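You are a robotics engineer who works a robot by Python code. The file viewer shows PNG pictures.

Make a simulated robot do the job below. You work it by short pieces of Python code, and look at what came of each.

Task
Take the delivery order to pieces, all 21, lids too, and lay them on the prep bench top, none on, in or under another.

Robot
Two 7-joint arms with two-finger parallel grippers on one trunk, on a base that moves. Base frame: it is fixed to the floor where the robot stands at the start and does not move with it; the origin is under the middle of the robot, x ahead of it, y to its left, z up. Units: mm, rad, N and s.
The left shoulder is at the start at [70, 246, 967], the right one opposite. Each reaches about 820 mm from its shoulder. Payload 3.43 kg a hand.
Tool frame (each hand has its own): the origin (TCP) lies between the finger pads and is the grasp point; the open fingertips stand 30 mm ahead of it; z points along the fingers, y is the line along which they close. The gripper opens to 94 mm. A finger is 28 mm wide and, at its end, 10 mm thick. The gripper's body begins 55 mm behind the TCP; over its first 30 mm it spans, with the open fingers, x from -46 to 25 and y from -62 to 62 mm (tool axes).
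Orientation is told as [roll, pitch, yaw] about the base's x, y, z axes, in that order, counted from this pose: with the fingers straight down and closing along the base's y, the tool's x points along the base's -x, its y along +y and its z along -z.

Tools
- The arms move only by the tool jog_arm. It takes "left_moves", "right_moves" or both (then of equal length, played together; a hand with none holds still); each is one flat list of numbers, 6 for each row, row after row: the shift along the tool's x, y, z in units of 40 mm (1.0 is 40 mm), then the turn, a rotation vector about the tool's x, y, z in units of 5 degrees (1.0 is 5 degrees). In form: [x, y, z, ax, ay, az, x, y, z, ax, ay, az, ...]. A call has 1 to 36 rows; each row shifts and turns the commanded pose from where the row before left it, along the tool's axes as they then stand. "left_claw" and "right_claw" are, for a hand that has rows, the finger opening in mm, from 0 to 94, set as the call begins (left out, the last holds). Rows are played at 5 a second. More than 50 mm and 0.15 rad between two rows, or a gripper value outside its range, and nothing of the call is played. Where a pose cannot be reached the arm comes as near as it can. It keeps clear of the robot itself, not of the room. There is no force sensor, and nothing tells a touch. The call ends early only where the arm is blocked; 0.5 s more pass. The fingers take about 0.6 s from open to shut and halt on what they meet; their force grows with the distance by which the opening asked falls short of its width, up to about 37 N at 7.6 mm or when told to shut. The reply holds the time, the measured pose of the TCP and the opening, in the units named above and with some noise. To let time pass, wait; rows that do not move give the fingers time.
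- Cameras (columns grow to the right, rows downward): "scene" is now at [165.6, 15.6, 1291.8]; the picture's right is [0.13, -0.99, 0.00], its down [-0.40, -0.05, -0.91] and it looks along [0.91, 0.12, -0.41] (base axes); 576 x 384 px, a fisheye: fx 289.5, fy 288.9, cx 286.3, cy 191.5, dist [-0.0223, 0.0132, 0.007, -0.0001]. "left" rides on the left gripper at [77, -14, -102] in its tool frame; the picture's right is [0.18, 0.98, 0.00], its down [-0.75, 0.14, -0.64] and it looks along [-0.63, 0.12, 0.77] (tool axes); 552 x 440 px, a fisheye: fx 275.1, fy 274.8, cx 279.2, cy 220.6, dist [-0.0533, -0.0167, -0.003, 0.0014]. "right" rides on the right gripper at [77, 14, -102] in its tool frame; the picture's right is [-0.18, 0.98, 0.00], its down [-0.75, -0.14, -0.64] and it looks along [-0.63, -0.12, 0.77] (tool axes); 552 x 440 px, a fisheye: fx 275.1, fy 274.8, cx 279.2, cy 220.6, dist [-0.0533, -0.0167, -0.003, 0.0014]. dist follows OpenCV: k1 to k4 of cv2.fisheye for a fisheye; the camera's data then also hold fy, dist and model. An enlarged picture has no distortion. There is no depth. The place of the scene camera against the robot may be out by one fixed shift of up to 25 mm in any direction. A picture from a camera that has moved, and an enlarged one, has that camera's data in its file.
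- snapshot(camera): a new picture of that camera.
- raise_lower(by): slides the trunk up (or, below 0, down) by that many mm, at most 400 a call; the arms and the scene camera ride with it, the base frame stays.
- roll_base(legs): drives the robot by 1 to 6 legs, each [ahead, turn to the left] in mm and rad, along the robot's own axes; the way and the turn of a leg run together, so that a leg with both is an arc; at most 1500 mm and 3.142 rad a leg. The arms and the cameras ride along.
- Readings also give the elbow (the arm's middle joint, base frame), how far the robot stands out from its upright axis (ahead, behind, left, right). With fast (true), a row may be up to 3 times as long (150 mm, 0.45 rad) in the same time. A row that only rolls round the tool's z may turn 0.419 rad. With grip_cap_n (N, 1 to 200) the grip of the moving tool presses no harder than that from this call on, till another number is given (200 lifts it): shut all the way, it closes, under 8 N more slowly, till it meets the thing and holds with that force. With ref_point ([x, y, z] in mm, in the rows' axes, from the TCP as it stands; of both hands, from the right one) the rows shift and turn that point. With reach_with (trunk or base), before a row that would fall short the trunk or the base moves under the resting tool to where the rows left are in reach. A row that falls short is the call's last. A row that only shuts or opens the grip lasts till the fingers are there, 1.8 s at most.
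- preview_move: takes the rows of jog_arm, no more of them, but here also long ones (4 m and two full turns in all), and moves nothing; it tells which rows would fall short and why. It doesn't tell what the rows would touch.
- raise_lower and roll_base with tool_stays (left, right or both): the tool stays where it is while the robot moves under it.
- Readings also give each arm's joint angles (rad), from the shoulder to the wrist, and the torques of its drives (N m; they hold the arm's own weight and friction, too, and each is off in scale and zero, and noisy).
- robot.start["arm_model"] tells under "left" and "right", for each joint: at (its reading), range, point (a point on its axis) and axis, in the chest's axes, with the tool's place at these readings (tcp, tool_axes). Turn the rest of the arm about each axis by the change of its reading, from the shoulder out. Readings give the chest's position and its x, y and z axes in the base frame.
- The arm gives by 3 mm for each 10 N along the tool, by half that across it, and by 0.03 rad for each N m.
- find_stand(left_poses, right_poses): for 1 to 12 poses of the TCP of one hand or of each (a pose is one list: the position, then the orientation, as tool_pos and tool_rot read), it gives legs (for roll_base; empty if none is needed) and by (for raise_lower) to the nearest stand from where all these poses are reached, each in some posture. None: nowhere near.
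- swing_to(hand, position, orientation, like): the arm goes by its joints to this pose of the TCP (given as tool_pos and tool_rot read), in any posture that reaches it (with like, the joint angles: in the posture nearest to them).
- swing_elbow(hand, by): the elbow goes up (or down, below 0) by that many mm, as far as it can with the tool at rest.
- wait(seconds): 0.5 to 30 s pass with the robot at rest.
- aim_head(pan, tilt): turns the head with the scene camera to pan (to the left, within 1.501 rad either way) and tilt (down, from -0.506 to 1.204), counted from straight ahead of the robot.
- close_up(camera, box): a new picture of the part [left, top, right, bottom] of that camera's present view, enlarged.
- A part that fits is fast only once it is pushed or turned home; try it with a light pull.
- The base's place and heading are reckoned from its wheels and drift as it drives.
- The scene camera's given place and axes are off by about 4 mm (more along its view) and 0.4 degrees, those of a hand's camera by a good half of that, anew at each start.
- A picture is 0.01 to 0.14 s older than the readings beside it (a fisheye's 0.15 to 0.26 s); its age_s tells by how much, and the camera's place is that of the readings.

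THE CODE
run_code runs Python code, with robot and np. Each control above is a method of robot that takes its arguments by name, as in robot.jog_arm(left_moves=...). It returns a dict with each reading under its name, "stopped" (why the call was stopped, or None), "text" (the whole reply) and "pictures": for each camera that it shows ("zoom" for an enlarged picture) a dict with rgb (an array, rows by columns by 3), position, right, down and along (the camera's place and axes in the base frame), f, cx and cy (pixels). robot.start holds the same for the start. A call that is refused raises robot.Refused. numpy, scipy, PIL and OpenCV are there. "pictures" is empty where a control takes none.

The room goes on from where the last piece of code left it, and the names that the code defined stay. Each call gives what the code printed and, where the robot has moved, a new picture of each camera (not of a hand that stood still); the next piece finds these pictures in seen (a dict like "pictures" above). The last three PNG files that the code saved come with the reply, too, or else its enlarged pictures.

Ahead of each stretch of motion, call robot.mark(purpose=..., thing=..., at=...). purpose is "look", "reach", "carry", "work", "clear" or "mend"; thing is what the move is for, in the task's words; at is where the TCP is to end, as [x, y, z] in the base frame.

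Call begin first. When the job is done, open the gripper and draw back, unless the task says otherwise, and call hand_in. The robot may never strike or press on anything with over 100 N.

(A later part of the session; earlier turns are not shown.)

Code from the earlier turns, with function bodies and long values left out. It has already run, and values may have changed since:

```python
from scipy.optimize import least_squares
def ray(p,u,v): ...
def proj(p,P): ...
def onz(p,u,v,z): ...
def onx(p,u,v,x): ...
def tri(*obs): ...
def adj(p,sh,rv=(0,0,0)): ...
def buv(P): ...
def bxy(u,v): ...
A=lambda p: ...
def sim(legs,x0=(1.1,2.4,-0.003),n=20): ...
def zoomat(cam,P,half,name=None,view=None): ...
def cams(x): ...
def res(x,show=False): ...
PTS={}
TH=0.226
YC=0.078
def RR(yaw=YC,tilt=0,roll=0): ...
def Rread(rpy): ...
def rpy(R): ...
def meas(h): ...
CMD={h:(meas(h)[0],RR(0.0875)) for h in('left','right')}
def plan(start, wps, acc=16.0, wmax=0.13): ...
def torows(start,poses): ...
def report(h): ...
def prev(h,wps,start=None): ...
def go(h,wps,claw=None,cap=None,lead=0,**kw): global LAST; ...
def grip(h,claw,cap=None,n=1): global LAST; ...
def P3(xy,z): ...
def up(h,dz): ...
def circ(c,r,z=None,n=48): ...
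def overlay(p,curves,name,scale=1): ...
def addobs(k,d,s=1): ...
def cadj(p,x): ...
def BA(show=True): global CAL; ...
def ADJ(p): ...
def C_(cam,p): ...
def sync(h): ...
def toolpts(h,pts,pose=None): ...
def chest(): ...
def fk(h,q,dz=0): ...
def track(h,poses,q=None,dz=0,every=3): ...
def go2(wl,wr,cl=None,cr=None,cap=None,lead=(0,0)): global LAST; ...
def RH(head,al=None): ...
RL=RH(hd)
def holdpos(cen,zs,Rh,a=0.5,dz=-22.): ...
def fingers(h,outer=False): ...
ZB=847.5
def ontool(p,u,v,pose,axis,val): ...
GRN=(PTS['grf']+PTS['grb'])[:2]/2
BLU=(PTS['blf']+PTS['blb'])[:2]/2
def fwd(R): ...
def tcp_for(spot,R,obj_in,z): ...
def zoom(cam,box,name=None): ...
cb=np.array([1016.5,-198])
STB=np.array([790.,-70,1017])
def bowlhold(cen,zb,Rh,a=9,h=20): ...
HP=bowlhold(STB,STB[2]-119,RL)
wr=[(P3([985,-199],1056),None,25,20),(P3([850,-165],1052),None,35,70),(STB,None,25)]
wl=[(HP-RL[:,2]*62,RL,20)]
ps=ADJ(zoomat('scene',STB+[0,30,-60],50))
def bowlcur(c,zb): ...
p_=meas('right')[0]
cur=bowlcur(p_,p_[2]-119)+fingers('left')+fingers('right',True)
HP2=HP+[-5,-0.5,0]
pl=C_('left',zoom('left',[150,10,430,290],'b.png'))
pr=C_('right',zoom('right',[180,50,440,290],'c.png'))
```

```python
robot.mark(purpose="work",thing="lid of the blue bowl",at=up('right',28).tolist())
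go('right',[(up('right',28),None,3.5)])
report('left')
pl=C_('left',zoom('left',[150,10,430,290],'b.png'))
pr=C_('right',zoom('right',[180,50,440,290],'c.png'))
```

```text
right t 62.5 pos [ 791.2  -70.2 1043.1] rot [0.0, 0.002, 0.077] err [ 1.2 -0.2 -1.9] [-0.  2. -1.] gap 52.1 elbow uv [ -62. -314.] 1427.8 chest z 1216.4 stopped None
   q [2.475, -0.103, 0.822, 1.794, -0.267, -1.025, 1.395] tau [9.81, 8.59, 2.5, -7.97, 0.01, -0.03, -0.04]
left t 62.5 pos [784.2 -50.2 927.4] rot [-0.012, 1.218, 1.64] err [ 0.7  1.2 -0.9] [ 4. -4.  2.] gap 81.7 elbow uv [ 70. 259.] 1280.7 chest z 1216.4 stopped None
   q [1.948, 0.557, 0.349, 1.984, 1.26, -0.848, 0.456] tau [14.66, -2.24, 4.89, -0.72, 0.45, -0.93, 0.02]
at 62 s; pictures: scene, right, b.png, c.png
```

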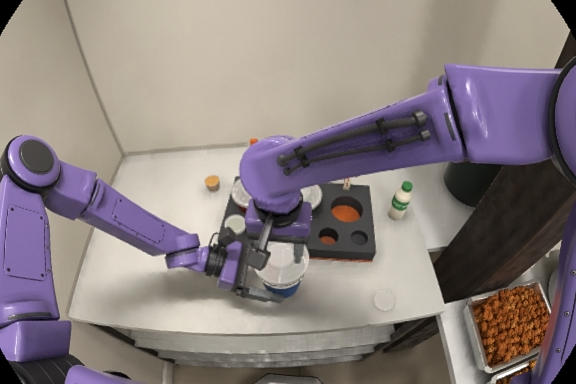

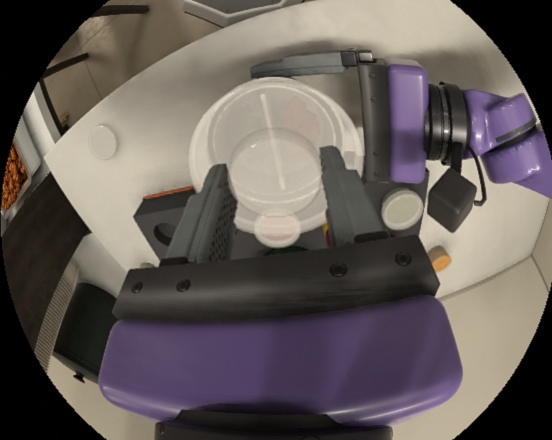

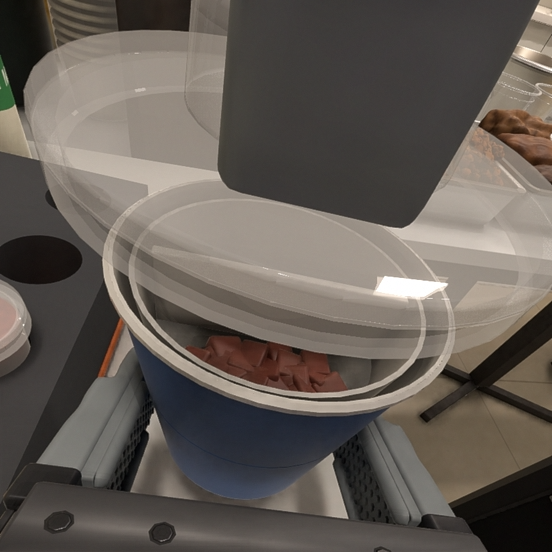

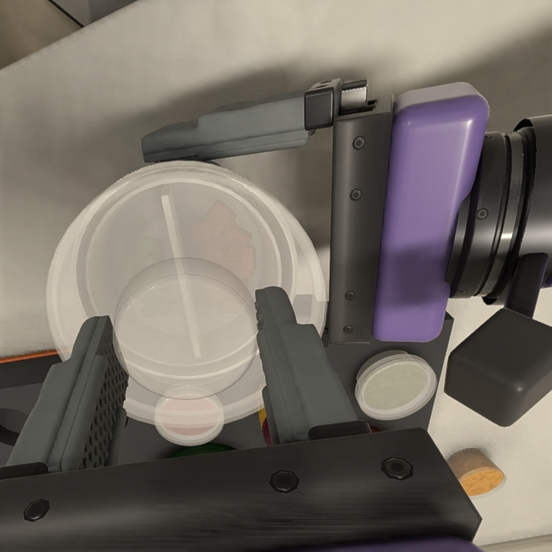

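```python
spot=bxy(198,-410)
robot.mark(purpose="carry",thing="lid of the blue bowl",at=[*spot,889])
w=[(up('right',4)+[10,-150,0],None,40,90),(P3(spot+[-12,-3],965),None,40,30),(P3(spot,900),None,25,3),(P3(spot,889),None,5)]
go('right',w)
pr=C_('right',zoom('right',[180,60,380,260],'a.png'))
pl=C_('left',zoom('left',[170,70,420,290],'b.png'))
ps=ADJ(zoomat('scene',[786,-70,975],32,'c.png'))
```

```text
right t 65.7 pos [ 952.2 -353.1  889.8] rot [0.0, 0.002, 0.077] err [-0.1 -0.4  0.8] [-0.  2. -1.] gap 52.1 elbow uv [ -29. -483.] 1316.1 chest z 1218.0 stopped None
   q [2.049, 0.433, 0.396, 1.569, -0.668, -0.855, 0.784] tau [11.76, -2.56, 3.0, -4.74, -0.17, -0.01, -0.04]
at 66 s; pictures: scene, right, a.png, b.png, c.png
```

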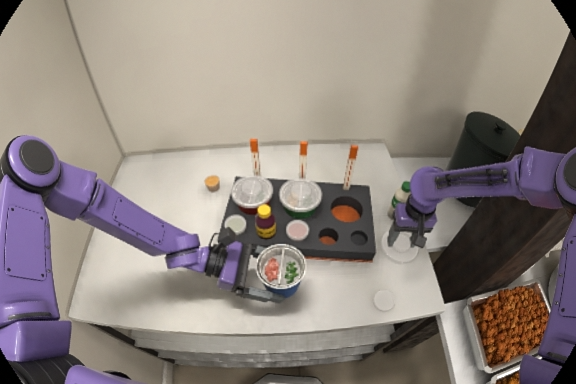

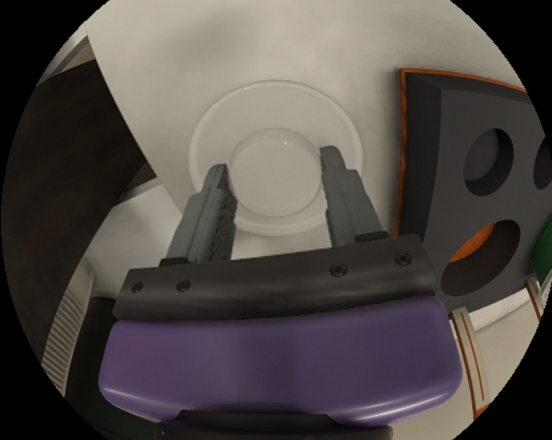

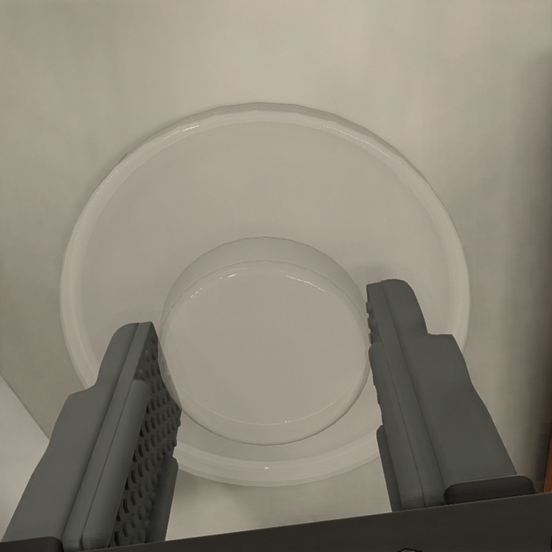

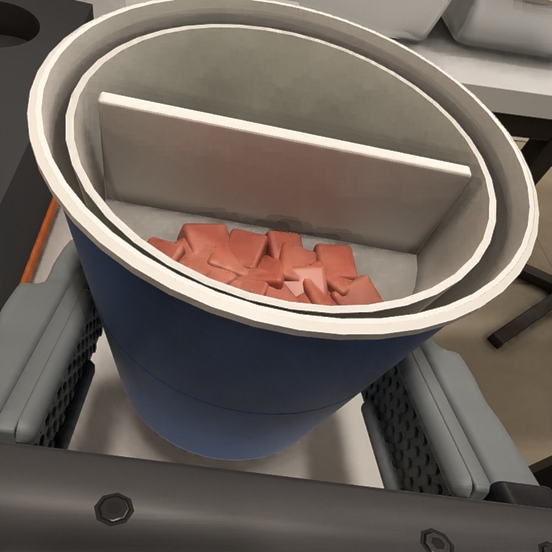

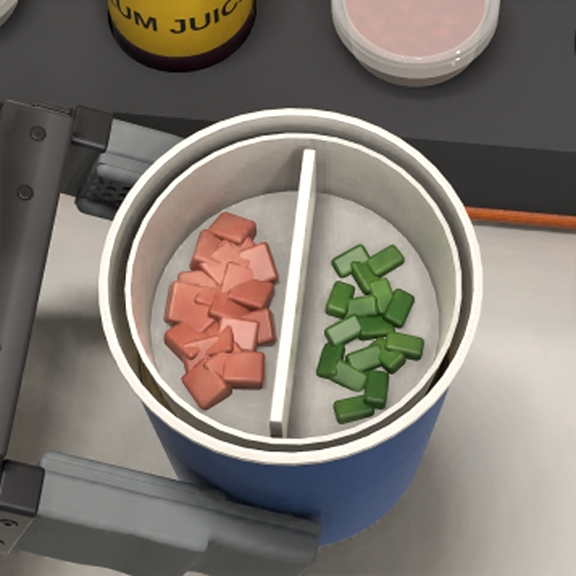

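```python
A_,e1=tri((pl,103,97),(ps,309,151));B_,e2=tri((pl,470,172),(ps,278,424));print(A_,e1,B_,e2)
mid=(A_+B_)/2;yw=np.arctan2(*(A_-B_)[1::-1]);print(mid,round(yw,3))
def onplane(p,u,v,P,n):
    o,d=ray(p,u,v);return o+d*((P-o)@n)/(d@n)
n_=np.array([-np.sin(yw),np.cos(yw),0])
print(onplane(pl,107,197,mid+n_*1.5,n_),onplane(pl,416,255,mid+n_*1.5,n_),onplane(pl,260,225,mid+n_*1.5,n_))
robot.mark(purpose="clear",thing="lid of the blue bowl",at=up('right',40).tolist())
grip('right',68)
pr2=C_('right',zoom('right',[180,60,380,260],'a.png'))
go('right',[(up('right',45),None,25)]) if False else None
```

```text
[821.2 -67.2 978.1] [0.3, 0.3] [747.5 -74.2 977. ] [0.7, 0.7]
[784.3 -70.7 977.6] 0.095
[821.6 -65.6 956.9] [748.1 -72.7 955.1] [787.  -68.9 956.3]
right t 66.3 pos [ 952.  -353.2  889.7] rot [0.0, 0.001, 0.077] err [-0.3 -0.5  0.7] [-0.  1. -1.] gap 68.2 elbow uv [ -27. -486.] 1316.4 chest z 1217.9 stopped None
   q [2.051, 0.435, 0.394, 1.573, -0.672, -0.85, 0.785] tau [11.4, -2.17, 2.59, -3.26, 0.08, 0.02, 0.0]
at 66 s; pictures: scene, right, a.png
```

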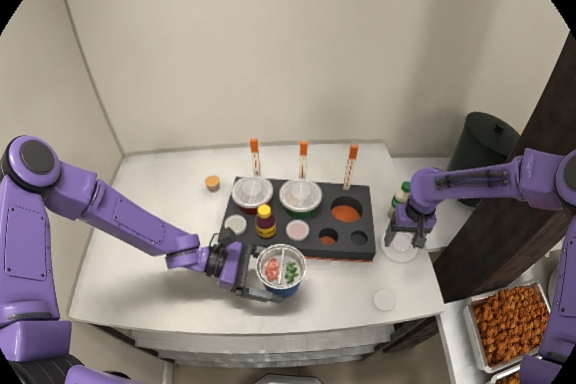

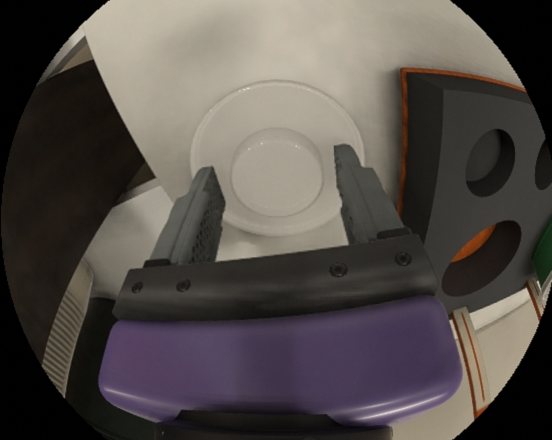

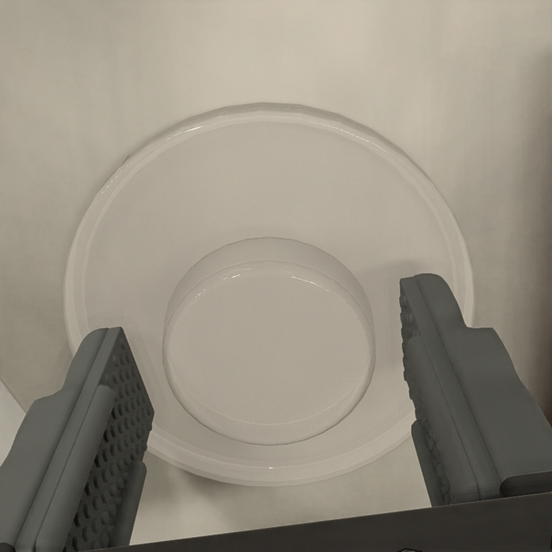

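```python
robot.mark(purpose="reach",thing="topping tray of the blue bowl",at=[784,-71,996])
go('right',[(up('right',110)+[-8,0,0],None,35,70),(P3(mid[:2]+[25,-110],1050),RR(0.095),40,60),(P3(mid,1032),None,25)])
pr=C_('right',zoom('right',[190,60,390,260]))
overlay(pr,[A_,B_,circ(mid,48.5,979)]+fingers('right'),'a.png',1.7)
```

```text
right t 69.7 pos [ 784.1  -71.3 1030.2] rot [-0.003, -0.002, 0.094] err [-0.2 -0.6 -1.8] [-3. -2. -1.] gap 68.0 elbow uv [ -61. -311.] 1424.5 chest z 1216.7 stopped None
   q [2.464, -0.119, 0.817, 1.817, -0.298, -0.981, 1.391] tau [9.47, 8.55, 2.3, -7.17, -0.16, 0.08, -0.03]
at 70 s; pictures: scene, right, a.png
```

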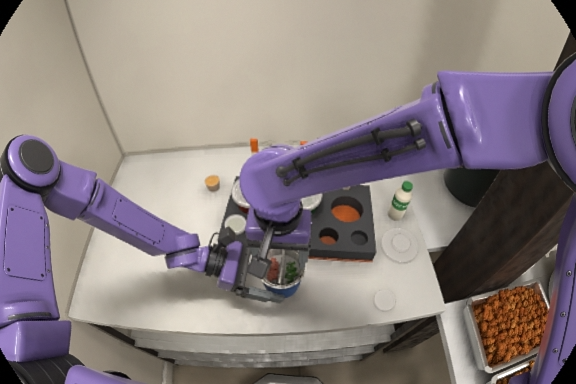

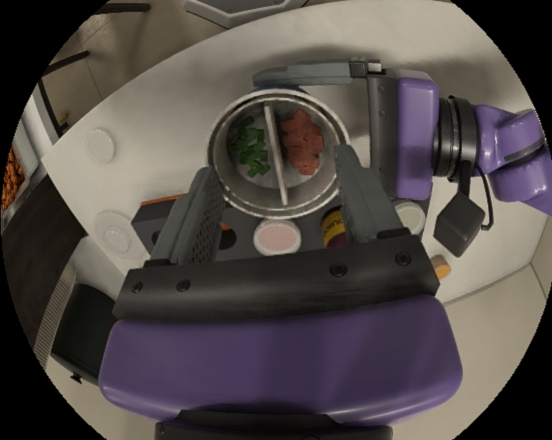

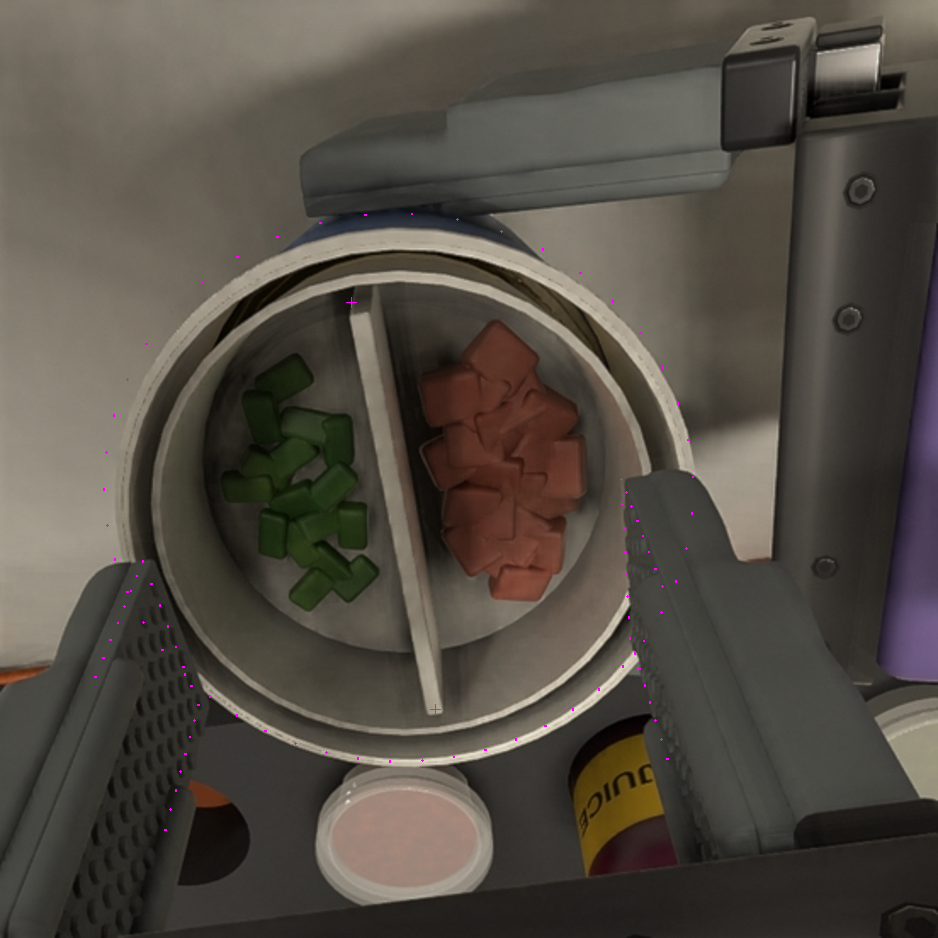

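```python
c=mid[:2]+[1,1]
go('right',[(P3(c,997.5),None,7)],claw=20,lead=1)
grip('right',0,cap=25)
pl=C_('left',zoom('left',[170,40,420,290],'a.png'))
robot.mark(purpose="carry",thing="topping tray of the blue bowl",at=[*bxy(75,-420),892])
go('right',[(up('right',15),None,4,4),(up('right',42),None,10)])
report('left')
pl=C_('left',zoom('left',[130,0,450,300],'b.png'))
pr=C_('right',zoom('right',[190,60,390,260],'c.png'))
```

```text
right t 72.7 pos [786.5 -70.5 997.2] rot [-0.003, 0.0, 0.094] err [ 1.2 -0.8 -0.3] [-3. -0. -1.] gap 20.3 elbow uv [ -47. -298.] 1413.1 chest z 1216.7 stopped None
   q [2.405, -0.175, 0.773, 1.801, -0.34, -0.895, 1.374] tau [9.34, 7.32, 2.24, -7.08, 0.0, -0.02, 0.02]
right t 74.0 pos [786.1 -68.6 996.1] rot [-0.005, 0.004, 0.096] err [ 0.8  1.1 -1.4] [-5.  4.  1.] gap 2.1 elbow uv [ -48. -297.] 1410.5 chest z 1216.7 stopped None
   q [2.403, -0.175, 0.773, 1.799, -0.339, -0.897, 1.372] tau [9.26, 8.06, 2.14, -7.76, -0.15, 0.08, -0.01]
right t 75.8 pos [ 786.9  -70.2 1038.2] rot [-0.005, 0.004, 0.095] err [ 1.6 -0.5 -1.3] [-5.  4.  0.] gap 2.1 elbow uv [ -61. -311.] 1426.4 chest z 1216.7 stopped None
   q [2.482, -0.12, 0.817, 1.805, -0.262, -1.002, 1.374] tau [9.19, 7.61, 2.27, -8.09, -0.03, -0.02, -0.01]
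left t 75.8 pos [784.2 -50.2 927.4] rot [-0.01, 1.218, 1.639] err [ 0.7  1.2 -0.9] [ 4. -3. -0.] gap 81.7 elbow uv [ 69. 256.] 1281.8 chest z 1216.7 stopped None
   q [1.948, 0.559, 0.349, 1.984, 1.26, -0.848, 0.456] tau [14.45, -2.26, 5.29, -0.16, 0.33, -0.81, -0.02]
at 76 s; pictures: scene, right, a.png, b.png, c.png
```

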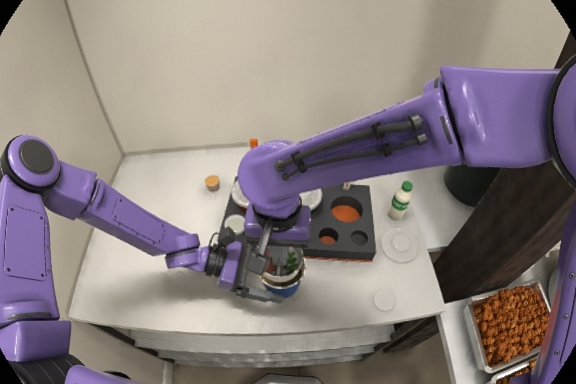

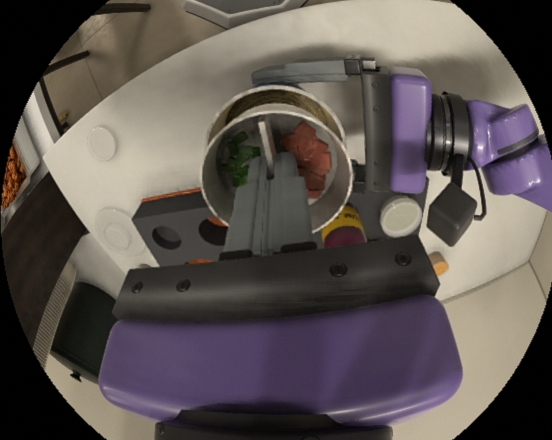

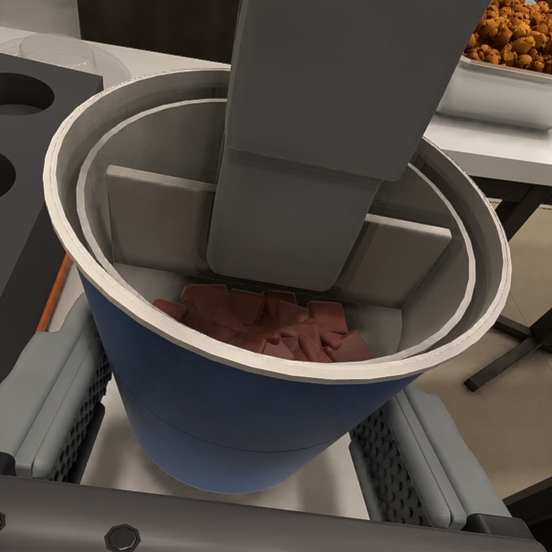

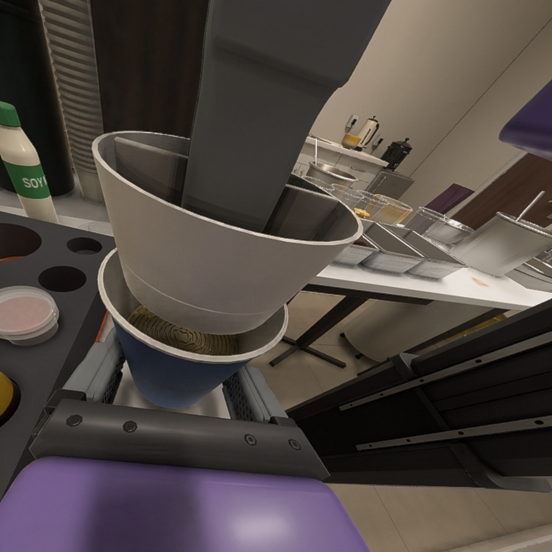

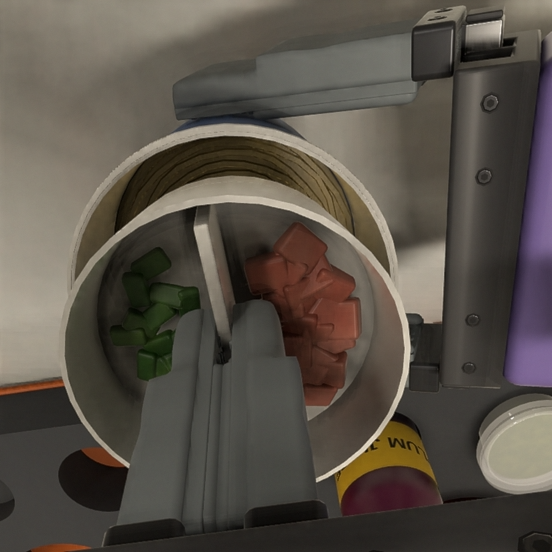

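```python
c=[785.5,-70]
cur=[circ(c,42.5,1020),circ(c,35,990),circ([784.3,-70.7],48,979),circ([784.3,-70.7],38,896)]
overlay(pl,cur,'a.png',1.7);overlay(pr,cur,'b.png',1.7)
```

```text
at 76 s; pictures: a.png, b.png
```

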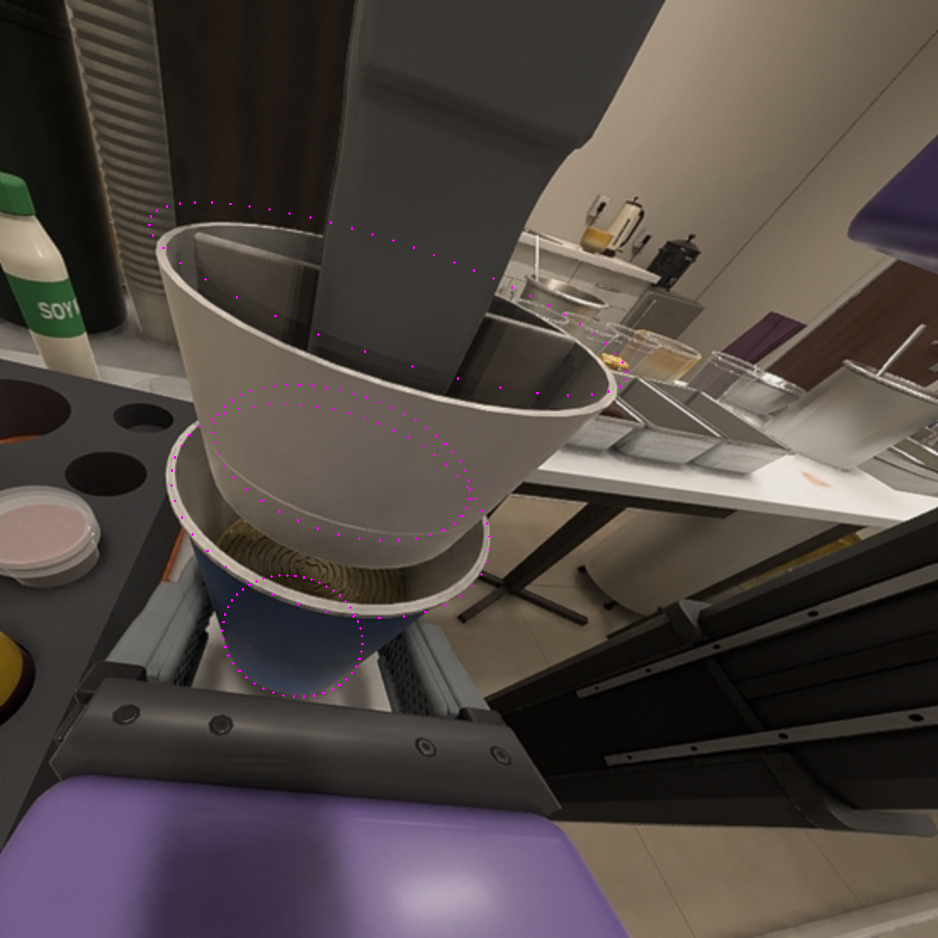

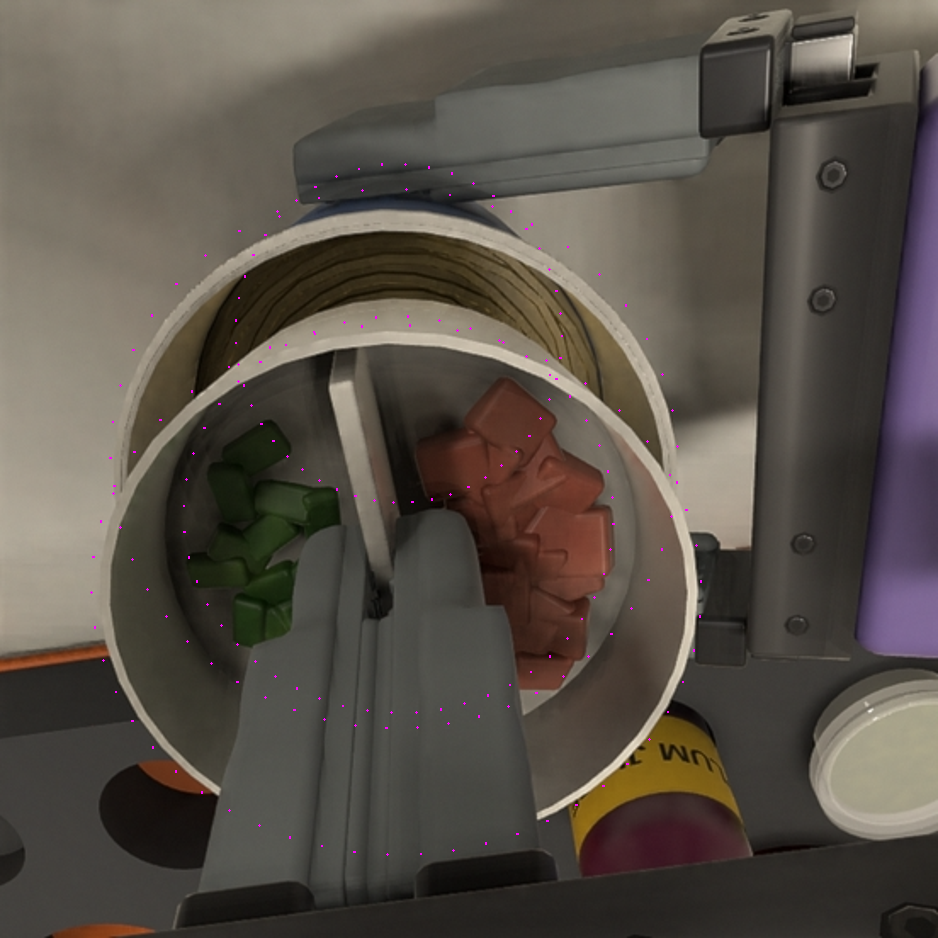

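```python
def cdist(p,pts,c,r,s=1):
    uv=(proj(p,circ(c,r,n=720))+.5)*s-.5
    return [np.min(np.hypot(*(uv-q).T)) for q in np.array(pts,float)]
def res(x):
    cx,cy,zr,rr,zb,rb,dx,dy,dz=x;d=np.array([dx,dy,dz]);o=[]
    o+=cdist(pl,[(157,260),(300,360),(460,414),(617,390),(220,223)],np.array([cx,cy,zr])+d,rr,1.7)
    o+=cdist(pl,[(300,553),(380,570),(440,550),(240,515)],np.array([cx,cy,zb])+d,rb,1.7)
    o+=cdist(pr,[(400,333),(103,600),(697,590),(537,818),(200,400)],[cx,cy,zr],rr,1.7)
    o+=cdist(pr,[(400,299),(300,319),(500,322)],[cx,cy,zb],rb,1.7)
    return np.r_[o,d*1.5]
f=least_squares(res,[786,-70,1018,42,983,35,0,0,0],diff_step=None,x_scale=1,method='trf',jac='3-point');print(f.x,f.fun)
```

```text
[ 786.4  -69.7 1017.9   42.   985.3   36.9   -1.5    1.2   -0.3] [ 0.7  1.5  3.6  3.   2.6  0.2  0.8  5.3  1.3  1.7  0.3  0.9  1.1  2.4  0.8  2.7  0.1 -2.2  1.8 -0.5]
at 76 s; pictures: none, as the robot has not moved
```

```python
sR=bxy(75,-418);sL=bxy(400,205);R2=RH(TH-0.65)
bowl_in=CMD['left'][1].T@(np.array([784.3,-70.7,896])-np.array([784.2,-50.2,927.4]))
T=tcp_for(sL,R2,bowl_in,884.5)
wr=[(up('right',8)+[0,-110,0],None,35,80),(P3(sR+[0,15],965),RR(YC),40,40),(P3(sR,914),None,25,3),(P3(sR,902.5),None,5)]
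wl=[(P3(bxy(125,170),955),RH(TH-1.3),32,90),(T+[0,0,50],R2,32,30),(T+[0,0,12],None,20,3),(T,None,4)]
_=track('left',plan(CMD['left'],wl),every=4);_=track('right',plan(CMD['right'],wr),every=4)
robot.mark(purpose="carry",thing="blue bowl and its topping tray",at=T.tolist())
go2(wl,wr,lead=(2,0))
pl=C_('left',zoom('left',[170,70,420,290],'a.png'))
pr=C_('right',zoom('right',[190,60,390,260],'b.png'))
ps=ADJ(zoomat('scene',P3(sL,880)+[-30,20,0],40))
overlay(ps,[circ(sL,38,ZB)]+fingers('left'),'c.png',1.4)
```

```text
0  1.97  0.59  0.32  2.00  1.26 -0.86  0.46 err 0.000 elbow [ 65. 266.] 1286.0 wrist [125. 110.] 994.0
4  2.23  0.84 -0.03  2.08  1.18 -0.97  0.50 err 0.000 elbow [  7. 338.] 1310.0 wrist [101. 229.] 1007.0
8  2.45  0.97 -0.34  1.96  1.20 -1.10  0.64 err 0.000 elbow [-38. 373.] 1320.0 wrist [ 99. 331.] 1016.0
12  2.22  1.02 -0.03  1.70  1.36 -0.92  0.69 err 0.000 elbow [-21. 374.] 1284.0 wrist [167. 341.] 1008.0
16  1.84  0.89  0.32  1.35  1.63 -0.79  0.66 err 0.000 elbow [ 26. 340.] 1239.0 wrist [242. 327.] 983.0
20  1.69  0.86  0.38  1.26  1.68 -0.85  0.66 err 0.000 elbow [ 35. 330.] 1213.0 wrist [242. 327.] 950.0
0  2.50 -0.09  0.81  1.85 -0.28 -0.98  1.36 err 0.000 elbow [ -67. -319.] 1434.0 wrist [  96. -107.] 1230.0
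4  2.61  0.22  0.57  2.16 -0.47 -0.87  1.20 err 0.000 elbow [-101. -410.] 1450.0 wrist [  76. -242.] 1219.0
8  2.56  0.47  0.21  2.18 -0.75 -0.75  0.96 err 0.000 elbow [-111. -487.] 1419.0 wrist [  78. -382.] 1162.0
12  2.38  0.48  0.12  2.10 -0.92 -0.58  0.92 err 0.000 elbow [ -81. -497.] 1384.0 wrist [  75. -418.] 1097.0
13  2.37  0.48  0.12  2.09 -0.93 -0.57  0.92 err 0.000 elbow [ -78. -496.] 1381.0 wrist [  75. -418.] 1093.0
left t 80.7 pos [994.6 303.2 884.8] rot [0.005, 1.219, 2.723] err [1.2 1.5 0.3] [-0.  3.  1.] gap 81.7 elbow uv [ 40. 327.] 1213.0 chest z 1217.0 stopped None
   q [1.702, 0.846, 0.36, 1.251, 1.686, -0.855, 0.675] tau [16.51, -3.16, 4.83, -4.85, 0.39, -0.77, -0.01]
right t 80.7 pos [ 834.9 -387.9  903.6] rot [-0.002, 0.0, 0.079] err [0.6 0.2 1.1] [-2. -0.  1.] gap 2.1 elbow uv [ -82. -501.] 1381.6 chest z 1217.0 stopped None
   q [2.372, 0.494, 0.131, 2.096, -0.941, -0.585, 0.93] tau [7.72, -4.72, 1.97, -2.89, -0.03, 0.13, 0.03]
at 81 s; pictures: scene, right, left, a.png, b.png, c.png
```

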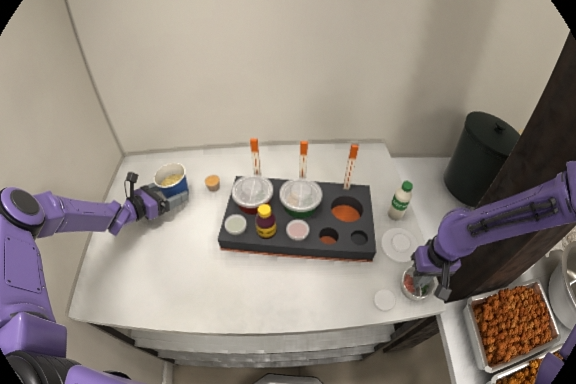

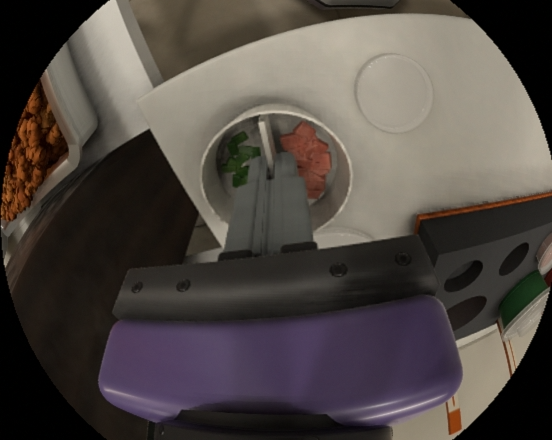

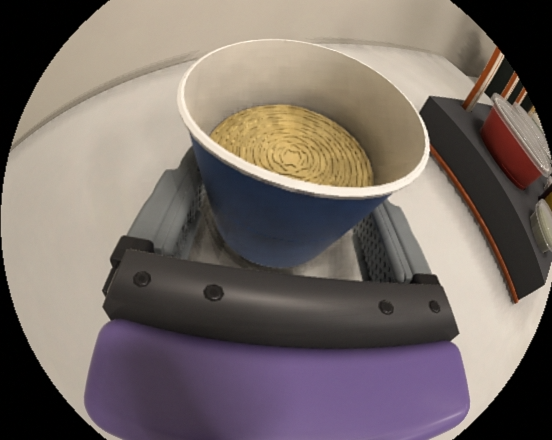

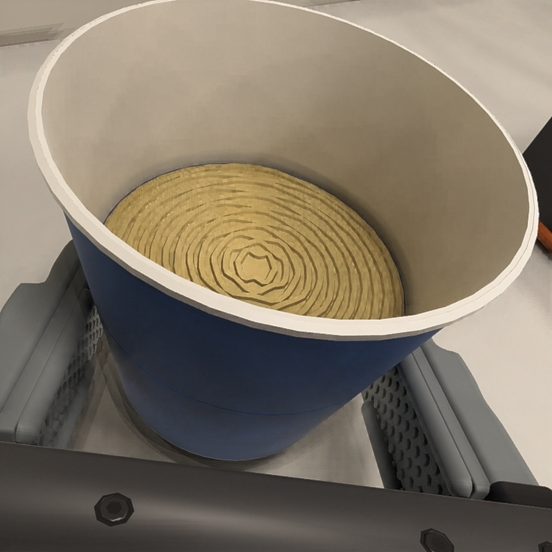

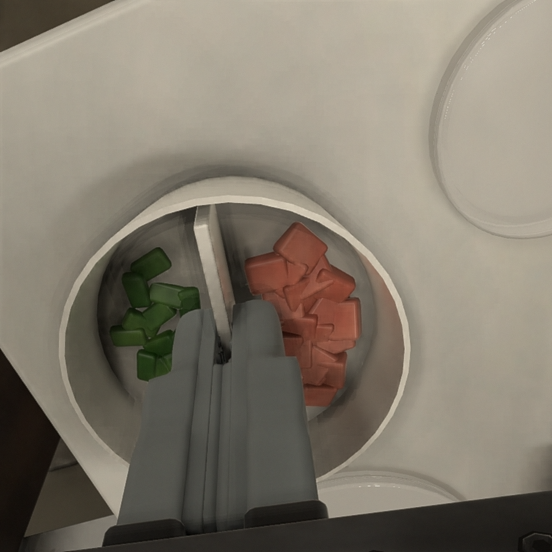

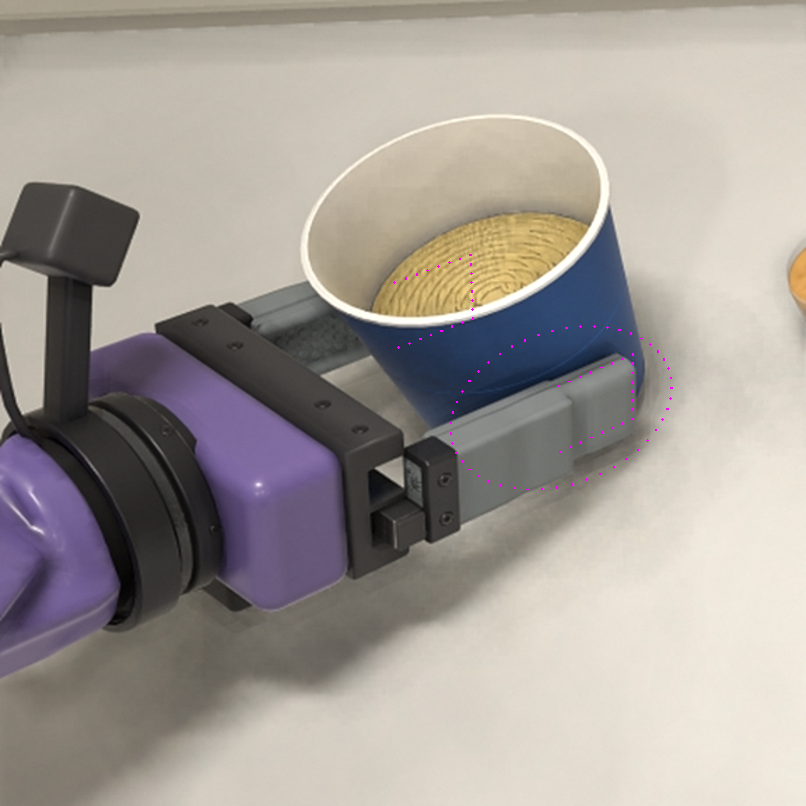

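```python
go2([(up('left',-2.5),None,3)],[(up('right',-1.5),None,3)])
pl=C_('left',zoom('left',[170,70,420,290],'a.png'))
robot.mark(purpose="clear",thing="blue bowl and its topping tray",at=CMD['left'][0].tolist())
LAST=robot.jog_arm(left_moves=[0.]*6,right_moves=[0.]*6,left_claw=94,right_claw=20);report('left');report('right')
pl=C_('left',zoom('left',[170,70,420,290],'b.png'))
pr=C_('right',zoom('right',[190,60,390,260],'c.png'))
```

```text
left t 81.9 pos [994.4 303.  882.2] rot [0.003, 1.219, 2.722] err [1.  1.3 0.2] [0. 3. 2.] gap 81.7 elbow uv [ 38. 325.] 1212.0 chest z 1215.8 stopped None
   q [1.688, 0.843, 0.365, 1.241, 1.688, -0.86, 0.677] tau [16.96, -2.8, 5.03, -5.03, 0.6, -0.66, -0.03]
right t 81.9 pos [ 834.9 -387.7  903.6] rot [-0.002, 0.0, 0.079] err [0.6 0.4 2.6] [-2. -0.  1.] gap 2.1 elbow uv [ -82. -501.] 1381.6 chest z 1215.8 stopped None
   q [2.37, 0.492, 0.133, 2.094, -0.939, -0.586, 0.929] tau [7.31, -4.15, 1.76, -2.05, -0.04, 0.28, 0.0]
left t 83.2 pos [994.  302.2 881.5] rot [0.005, 1.219, 2.723] err [ 0.6  0.5 -0.5] [-0.  3.  1.] gap 94.3 elbow uv [ 37. 325.] 1212.1 chest z 1216.0 stopped None
   q [1.691, 0.845, 0.365, 1.246, 1.688, -0.859, 0.674] tau [16.03, -2.2, 3.21, -3.75, 0.3, -0.47, -0.03]
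right t 83.2 pos [ 834.6 -387.2  899.1] rot [-0.002, 0.0, 0.079] err [ 0.3  0.9 -1.9] [-2. -0.  1.] gap 20.4 elbow uv [ -78. -501.] 1378.6 chest z 1216.0 stopped None
   q [2.36, 0.485, 0.131, 2.093, -0.949, -0.572, 0.935] tau [10.07, -4.32, 2.31, -3.46, -0.11, 0.06, 0.01]
at 83 s; pictures: scene, right, left, a.png, b.png, c.png
```

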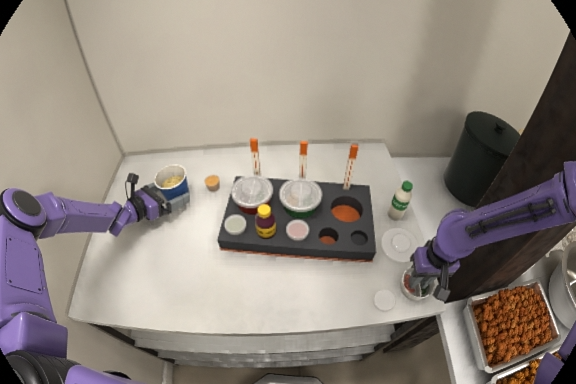

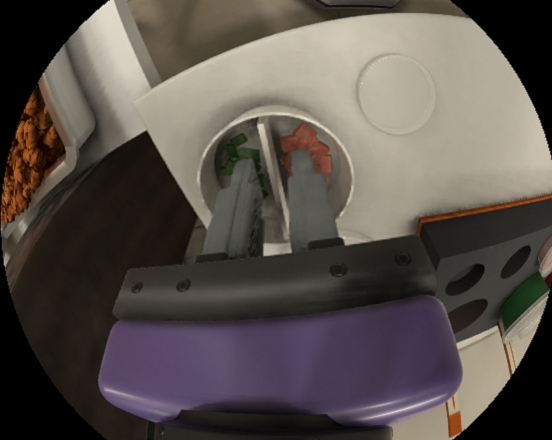

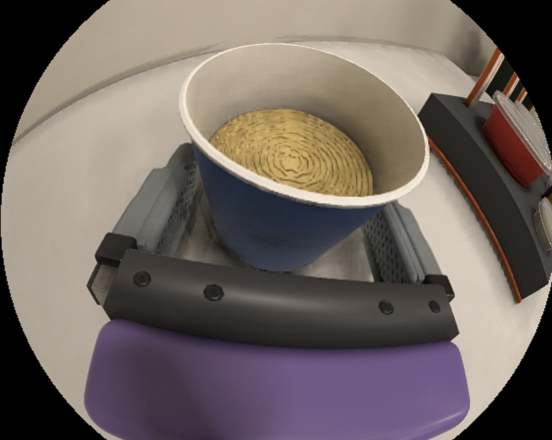

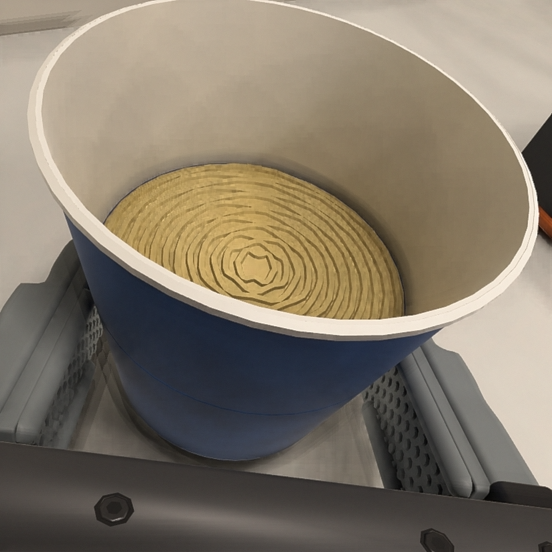

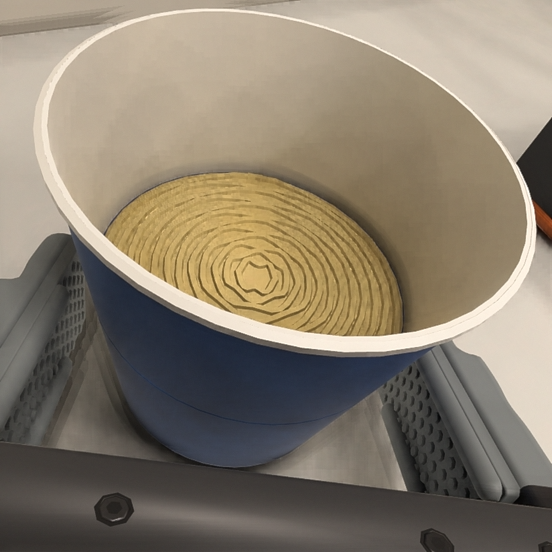

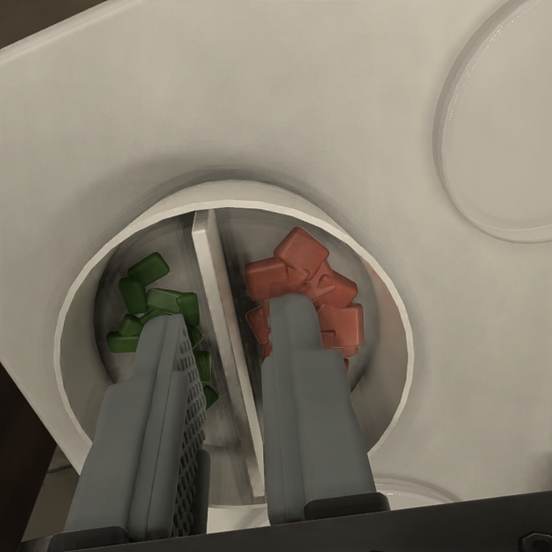

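```python
plum=PTS['plum'][:2]
Rc=CMD['left'][1]
wl=[(CMD['left'][0]-Rc[:,2]*80+[0,0,8],None,22,25),(P3(bxy(240,150),1040),RR(1.2,np.radians(-25)),40,70),(P3(plum+[-10,20],1060),RR(0.15),40,30),(P3(plum,1028),RR(),25)]
q=track('left',plan(CMD['left'],wl),every=3);_=prev('left',wl)
RRt=RH(YC+np.pi/2)
WAIT=P3(bxy(75,-170),975)
wr=[(up('right',60),None,25,25),(P3(bxy(80,-290),1010),RH(YC+np.pi/2+0.4,np.radians(45)),40,60),(WAIT,RRt,35)]
qr=track('right',plan(CMD['right'],wr),every=3);_=prev('right',wr)
print('cupG station')
s=P3(bxy(55,105),930)
track('left',plan((P3(plum,1028),RR()),[(s+[0,0,60],None,40,20),(s,None,30)]),q=q)
track('right',plan((WAIT,RRt),[(holdpos(s,900,RRt),None,40)]),q=qr)
```

```text
0  1.73  0.88  0.34  1.29  1.68 -0.86  0.65 err 0.000 elbow [ 30. 336.] 1219.0 wrist [234. 333.] 952.0
3  2.02  1.04  0.13  1.50  1.51 -0.84  0.65 err 0.000 elbow [-12. 373.] 1255.0 wrist [190. 369.] 986.0
6  2.22  0.90 -0.09  1.55  1.24 -0.92  0.81 err 0.000 elbow [ -2. 351.] 1301.0 wrist [206. 370.] 1039.0
9  2.31  0.71 -0.18  1.56  1.07 -1.04  0.92 err 0.000 elbow [ 13. 313.] 1341.0 wrist [231. 352.] 1089.0
12  2.36  0.52 -0.22  1.57  0.93 -1.16  0.99 err 0.000 elbow [ 21. 269.] 1373.0 wrist [256. 317.] 1138.0
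15  2.41  0.34 -0.21  1.58  0.81 -1.26  1.00 err 0.000 elbow [ 23. 222.] 1398.0 wrist [275. 263.] 1180.0
18  2.45  0.17 -0.16  1.61  0.70 -1.29  0.95 err 0.000 elbow [ 17. 173.] 1417.0 wrist [281. 193.] 1211.0
21  2.50  0.02 -0.06  1.66  0.60 -1.23  0.83 err 0.000 elbow [  4. 129.] 1430.0 wrist [273. 113.] 1230.0
24  2.54 -0.11  0.06  1.68  0.51 -1.13  0.68 err 0.000 elbow [-12.  90.] 1437.0 wrist [256.  35.] 1242.0
27  2.56 -0.23  0.17  1.66  0.41 -1.03  0.54 err 0.000 elbow [-25.  54.] 1435.0 wrist [234. -39.] 1242.0
29  2.49 -0.27  0.20  1.61  0.38 -0.98  0.49 err 0.001 elbow [-14.  39.] 1419.0 wrist [235. -64.] 1218.0
30 every row is in reach
0  2.40  0.50  0.13  2.11 -0.92 -0.61  0.92 err 0.000 elbow [ -86. -501.] 1385.0 wrist [  75. -418.] 1102.0
3  2.53  0.58  0.19  2.10 -0.61 -0.86  0.95 err 0.000 elbow [-118. -514.] 1401.0 wrist [  91. -416.] 1156.0
6  2.48  0.60  0.26  2.02 -0.32 -0.99  1.08 err 0.000 elbow [-111. -520.] 1390.0 wrist [ 111. -417.] 1160.0
9  2.43  0.64  0.30  1.98 -0.09 -1.05  1.22 err 0.000 elbow [-108. -528.] 1378.0 wrist [ 121. -420.] 1157.0
12  2.38  0.69  0.34  1.99  0.09 -1.01  1.34 err 0.000 elbow [-107. -539.] 1363.0 wrist [ 117. -418.] 1144.0
15  2.26  0.78  0.43  2.05  0.22 -0.82  1.34 err 0.000 elbow [-106. -558.] 1332.0 wrist [  96. -403.] 1114.0
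18  1.92  0.90  0.68  2.12  0.34 -0.51  1.10 err 0.000 elbow [-100. -579.] 1262.0 wrist [  62. -365.] 1061.0
20  1.72  0.93  0.83  2.13  0.41 -0.41  0.96 err 0.000 elbow [-101. -583.] 1226.0 wrist [  49. -347.] 1040.0
21 every row is in reach
cupG station
0  2.51 -0.26  0.20  1.66  0.37 -0.95  0.47 err 0.001 elbow [-18.  42.] 1424.0 wrist [227. -56.] 1216.0
3  2.70 -0.17  0.18  2.08  0.30 -0.69  0.30 err 0.000 elbow [-52.  75.] 1460.0 wrist [152.  14.] 1201.0
6  2.84 -0.05  0.06  2.46  0.18 -0.43  0.11 err 0.000 elbow [-80. 116.] 1483.0 wrist [68. 93.] 1183.0
9  2.59 -0.03  0.03  2.46  0.10 -0.15  0.00 err 0.001 elbow [-19. 115.] 1447.0 wrist [ 55. 105.] 1120.0
0  1.68  0.91  0.87  2.13  0.42 -0.37  0.93 err 0.001 elbow [ -94. -579.] 1219.0 wrist [  48. -336.] 1036.0
3  1.34  0.67  1.13  2.04  0.43 -0.10  0.72 err 0.000 elbow [ -50. -530.] 1149.0 wrist [  38. -241.] 1003.0
6  1.08  0.35  1.29  1.81  0.35  0.09  0.61 err 0.000 elbow [ -28. -446.] 1076.0 wrist [  28. -134.] 965.0
8  1.01  0.24  1.32  1.71  0.32  0.12  0.60 err 0.001 elbow [ -27. -414.] 1058.0 wrist [ 25. -99.] 953.0
at 83 s; pictures: scene
```

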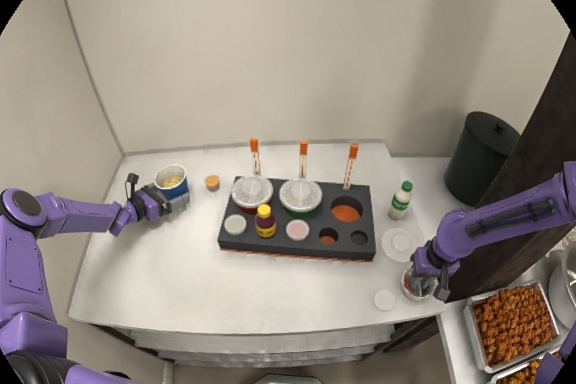

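```python
WAIT=P3(bxy(90,-215),965)
qr=track('right',[(WAIT,RRt)],q=[2.1,0.6,0.2,2.0,1.2,-1.0,0.6])
for u,v in[(110,-60),(70,70),(70,-5)]:
    s=P3(bxy(u,v),930);print('station',u,v)
    track('left',plan((P3(plum,1028),RR()),[(s+[0,0,60],None,40,20),(s,None,30)]),q=q,every=20)
    track('right',plan((WAIT,RRt),[(holdpos(s,900,RRt),None,40)]),q=qr)
q0=track('right',plan(CMD['right'],[(up('right',80),None,30)]),every=20)
for t in np.linspace(0,1,6):
    p,R,pts,_=fk('right',q0+t*(qr-q0));print(buv(p).round(),p[2].round(),buv(pts[3]).round(),pts[3][2].round())
```

```text
0  2.10  0.57  0.28  2.05  1.27 -0.88  0.54 err 0.000 elbow [ -54. -518.] 1318.0 wrist [  64. -392.] 1030.0
station 110 -60
0  2.51 -0.28  0.21  1.66  0.38 -0.95  0.49 err 0.001 elbow [-19.  38.] 1423.0 wrist [224. -64.] 1215.0
6  2.52 -0.37  0.33  2.04  0.35 -0.47  0.38 err 0.001 elbow [-32.  10.] 1416.0 wrist [110. -60.] 1120.0
0  2.07  0.55  0.31  2.04  1.29 -0.86  0.51 err 0.001 elbow [ -48. -515.] 1311.0 wrist [  65. -382.] 1024.0
3  1.77  0.39  0.55  1.88  1.45 -0.71  0.30 err 0.000 elbow [  -3. -473.] 1247.0 wrist [  76. -296.] 972.0
5  1.68  0.32  0.61  1.80  1.50 -0.67  0.25 err 0.000 elbow [   9. -452.] 1222.0 wrist [  80. -264.] 953.0
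station 70 70
0  2.51 -0.26  0.20  1.66  0.37 -0.95  0.47 err 0.001 elbow [-18.  42.] 1424.0 wrist [226. -57.] 1216.0
8  2.58 -0.10  0.12  2.38  0.17 -0.22  0.09 err 0.001 elbow [-19.  90.] 1443.0 wrist [70. 70.] 1120.0
0  2.08  0.56  0.31  2.05  1.29 -0.85  0.51 err 0.000 elbow [ -49. -516.] 1313.0 wrist [  63. -381.] 1027.0
3  1.82  0.43  0.59  2.01  1.52 -0.62  0.18 err 0.000 elbow [  -9. -481.] 1259.0 wrist [  53. -281.] 997.0
6  1.56  0.20  0.81  1.83  1.85 -0.47 -0.21 err 0.000 elbow [  20. -416.] 1192.0 wrist [  43. -170.] 964.0
8  1.50  0.10  0.84  1.74  1.95 -0.46 -0.29 err 0.000 elbow [  24. -386.] 1175.0 wrist [  40. -134.] 953.0
station 70 -5
0  2.52 -0.27  0.21  1.66  0.38 -0.95  0.48 err 0.001 elbow [-19.  40.] 1424.0 wrist [224. -60.] 1215.0
7  2.58 -0.27  0.31  2.28  0.29 -0.30  0.26 err 0.001 elbow [-36.  39.] 1436.0 wrist [70. -5.] 1120.0
0  2.08  0.56  0.31  2.05  1.29 -0.86  0.51 err 0.001 elbow [ -50. -516.] 1313.0 wrist [  62. -383.] 1026.0
3  1.84  0.46  0.54  2.01  1.48 -0.66  0.22 err 0.000 elbow [ -14. -489.] 1261.0 wrist [  52. -300.] 992.0
6  1.60  0.30  0.72  1.89  1.71 -0.53 -0.09 err 0.000 elbow [  11. -446.] 1202.0 wrist [  41. -218.] 957.0
7  1.58  0.28  0.74  1.87  1.73 -0.53 -0.12 err 0.001 elbow [  13. -439.] 1196.0 wrist [  40. -209.] 953.0
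0  2.39  0.50  0.13  2.10 -0.93 -0.60  0.93 err 0.001 elbow [ -84. -501.] 1383.0 wrist [  75. -418.] 1100.0
4  2.62  0.57  0.14  2.17 -0.75 -0.82  0.88 err 0.001 elbow [-135. -511.] 1416.0 wrist [  75. -418.] 1171.0
[  75. -418.] 981.0 [-135. -511.] 1416.0
[  45. -366.] 962.0 [-115. -513.] 1400.0
[  31. -312.] 958.0 [ -97. -515.] 1382.0
[  35. -265.] 963.0 [ -80. -516.] 1362.0
[  57. -231.] 968.0 [ -66. -518.] 1341.0
[  90. -215.] 965.0 [ -54. -518.] 1318.0
at 83 s; pictures: none, as the robot has not moved
```

```python
wl=[(CMD['left'][0]-Rc[:,2]*80+[0,0,8],None,22,25),(P3(bxy(240,150),1040),RR(1.2,np.radians(-25)),45,70),(P3(plum+[-10,20],1060),RR(0.15),45,30),(P3(plum,1028),RR(),25)]
robot.mark(purpose="reach",thing="plum juice bottle",at=[*plum,948])
go2(wl,[(up('right',85),None,25)])
robot.mark(purpose="reach",thing="green sauce cup",at=WAIT.tolist())
LAST=robot.swing_to(hand='right',position=WAIT.tolist(),orientation=rpy(RRt).tolist(),like=qr.tolist());CMD['right']=(WAIT,RRt);report('right');report('left')
pl=C_('left',zoomat('left',P3(plum,960),110))
overlay(pl,[circ(plum,14,979),circ(plum,24.3,894),circ(PTS['cupG'],26.6,914.5),circ(PTS['cupP'],26.6,914.5),PTS['FL']]+fingers('left'),'a.png',1.7)
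```

```text
left t 89.3 pos [ 912.    -7.7 1027.4] rot [0.001, 0.003, 0.076] err [ 1.1 -0.4 -0.6] [ 1.  3. -2.] gap 94.3 elbow uv [-7. 54.] 1420.3 chest z 1216.4 stopped None
   q [2.471, -0.22, 0.237, 1.604, 0.288, -0.983, 0.553] tau [15.18, 2.74, -1.02, -7.09, 0.1, 0.26, -0.03]
right t 89.3 pos [ 834.7 -387.2  985.2] rot [-0.002, 0.0, 0.079] err [ 0.4  0.9 -0.8] [-2. -0.  1.] gap 20.4 elbow uv [-137. -513.] 1417.8 chest z 1216.4 stopped None
   q [2.635, 0.572, 0.14, 2.169, -0.749, -0.829, 0.888] tau [8.62, -5.66, 3.0, -5.09, -0.09, 0.02, 0.0]
right t 92.2 pos [ 802.5 -188.   964.6] rot [-0.003, 1.224, -1.493] err [-0.9 -1.1 -0.4] [2. 1. 3.] gap 20.4 elbow uv [ -53. -524.] 1314.4 chest z 1216.8 stopped None
   q [2.091, 0.588, 0.3, 2.046, 1.237, -0.866, 0.55] tau [10.43, -2.51, 3.35, -1.12, 0.16, -0.45, -0.02]
left t 92.2 pos [ 912.1   -7.6 1027.5] rot [-0.001, 0.001, 0.078] err [ 1.2 -0.3 -0.5] [-1.  1.  0.] gap 94.3 elbow uv [-7. 54.] 1420.3 chest z 1216.8 stopped None
   q [2.471, -0.22, 0.237, 1.604, 0.288, -0.979, 0.552] tau [15.71, 2.74, -0.9, -7.46, 0.06, 0.11, 0.02]
at 92 s; pictures: scene, right, left, a.png
```

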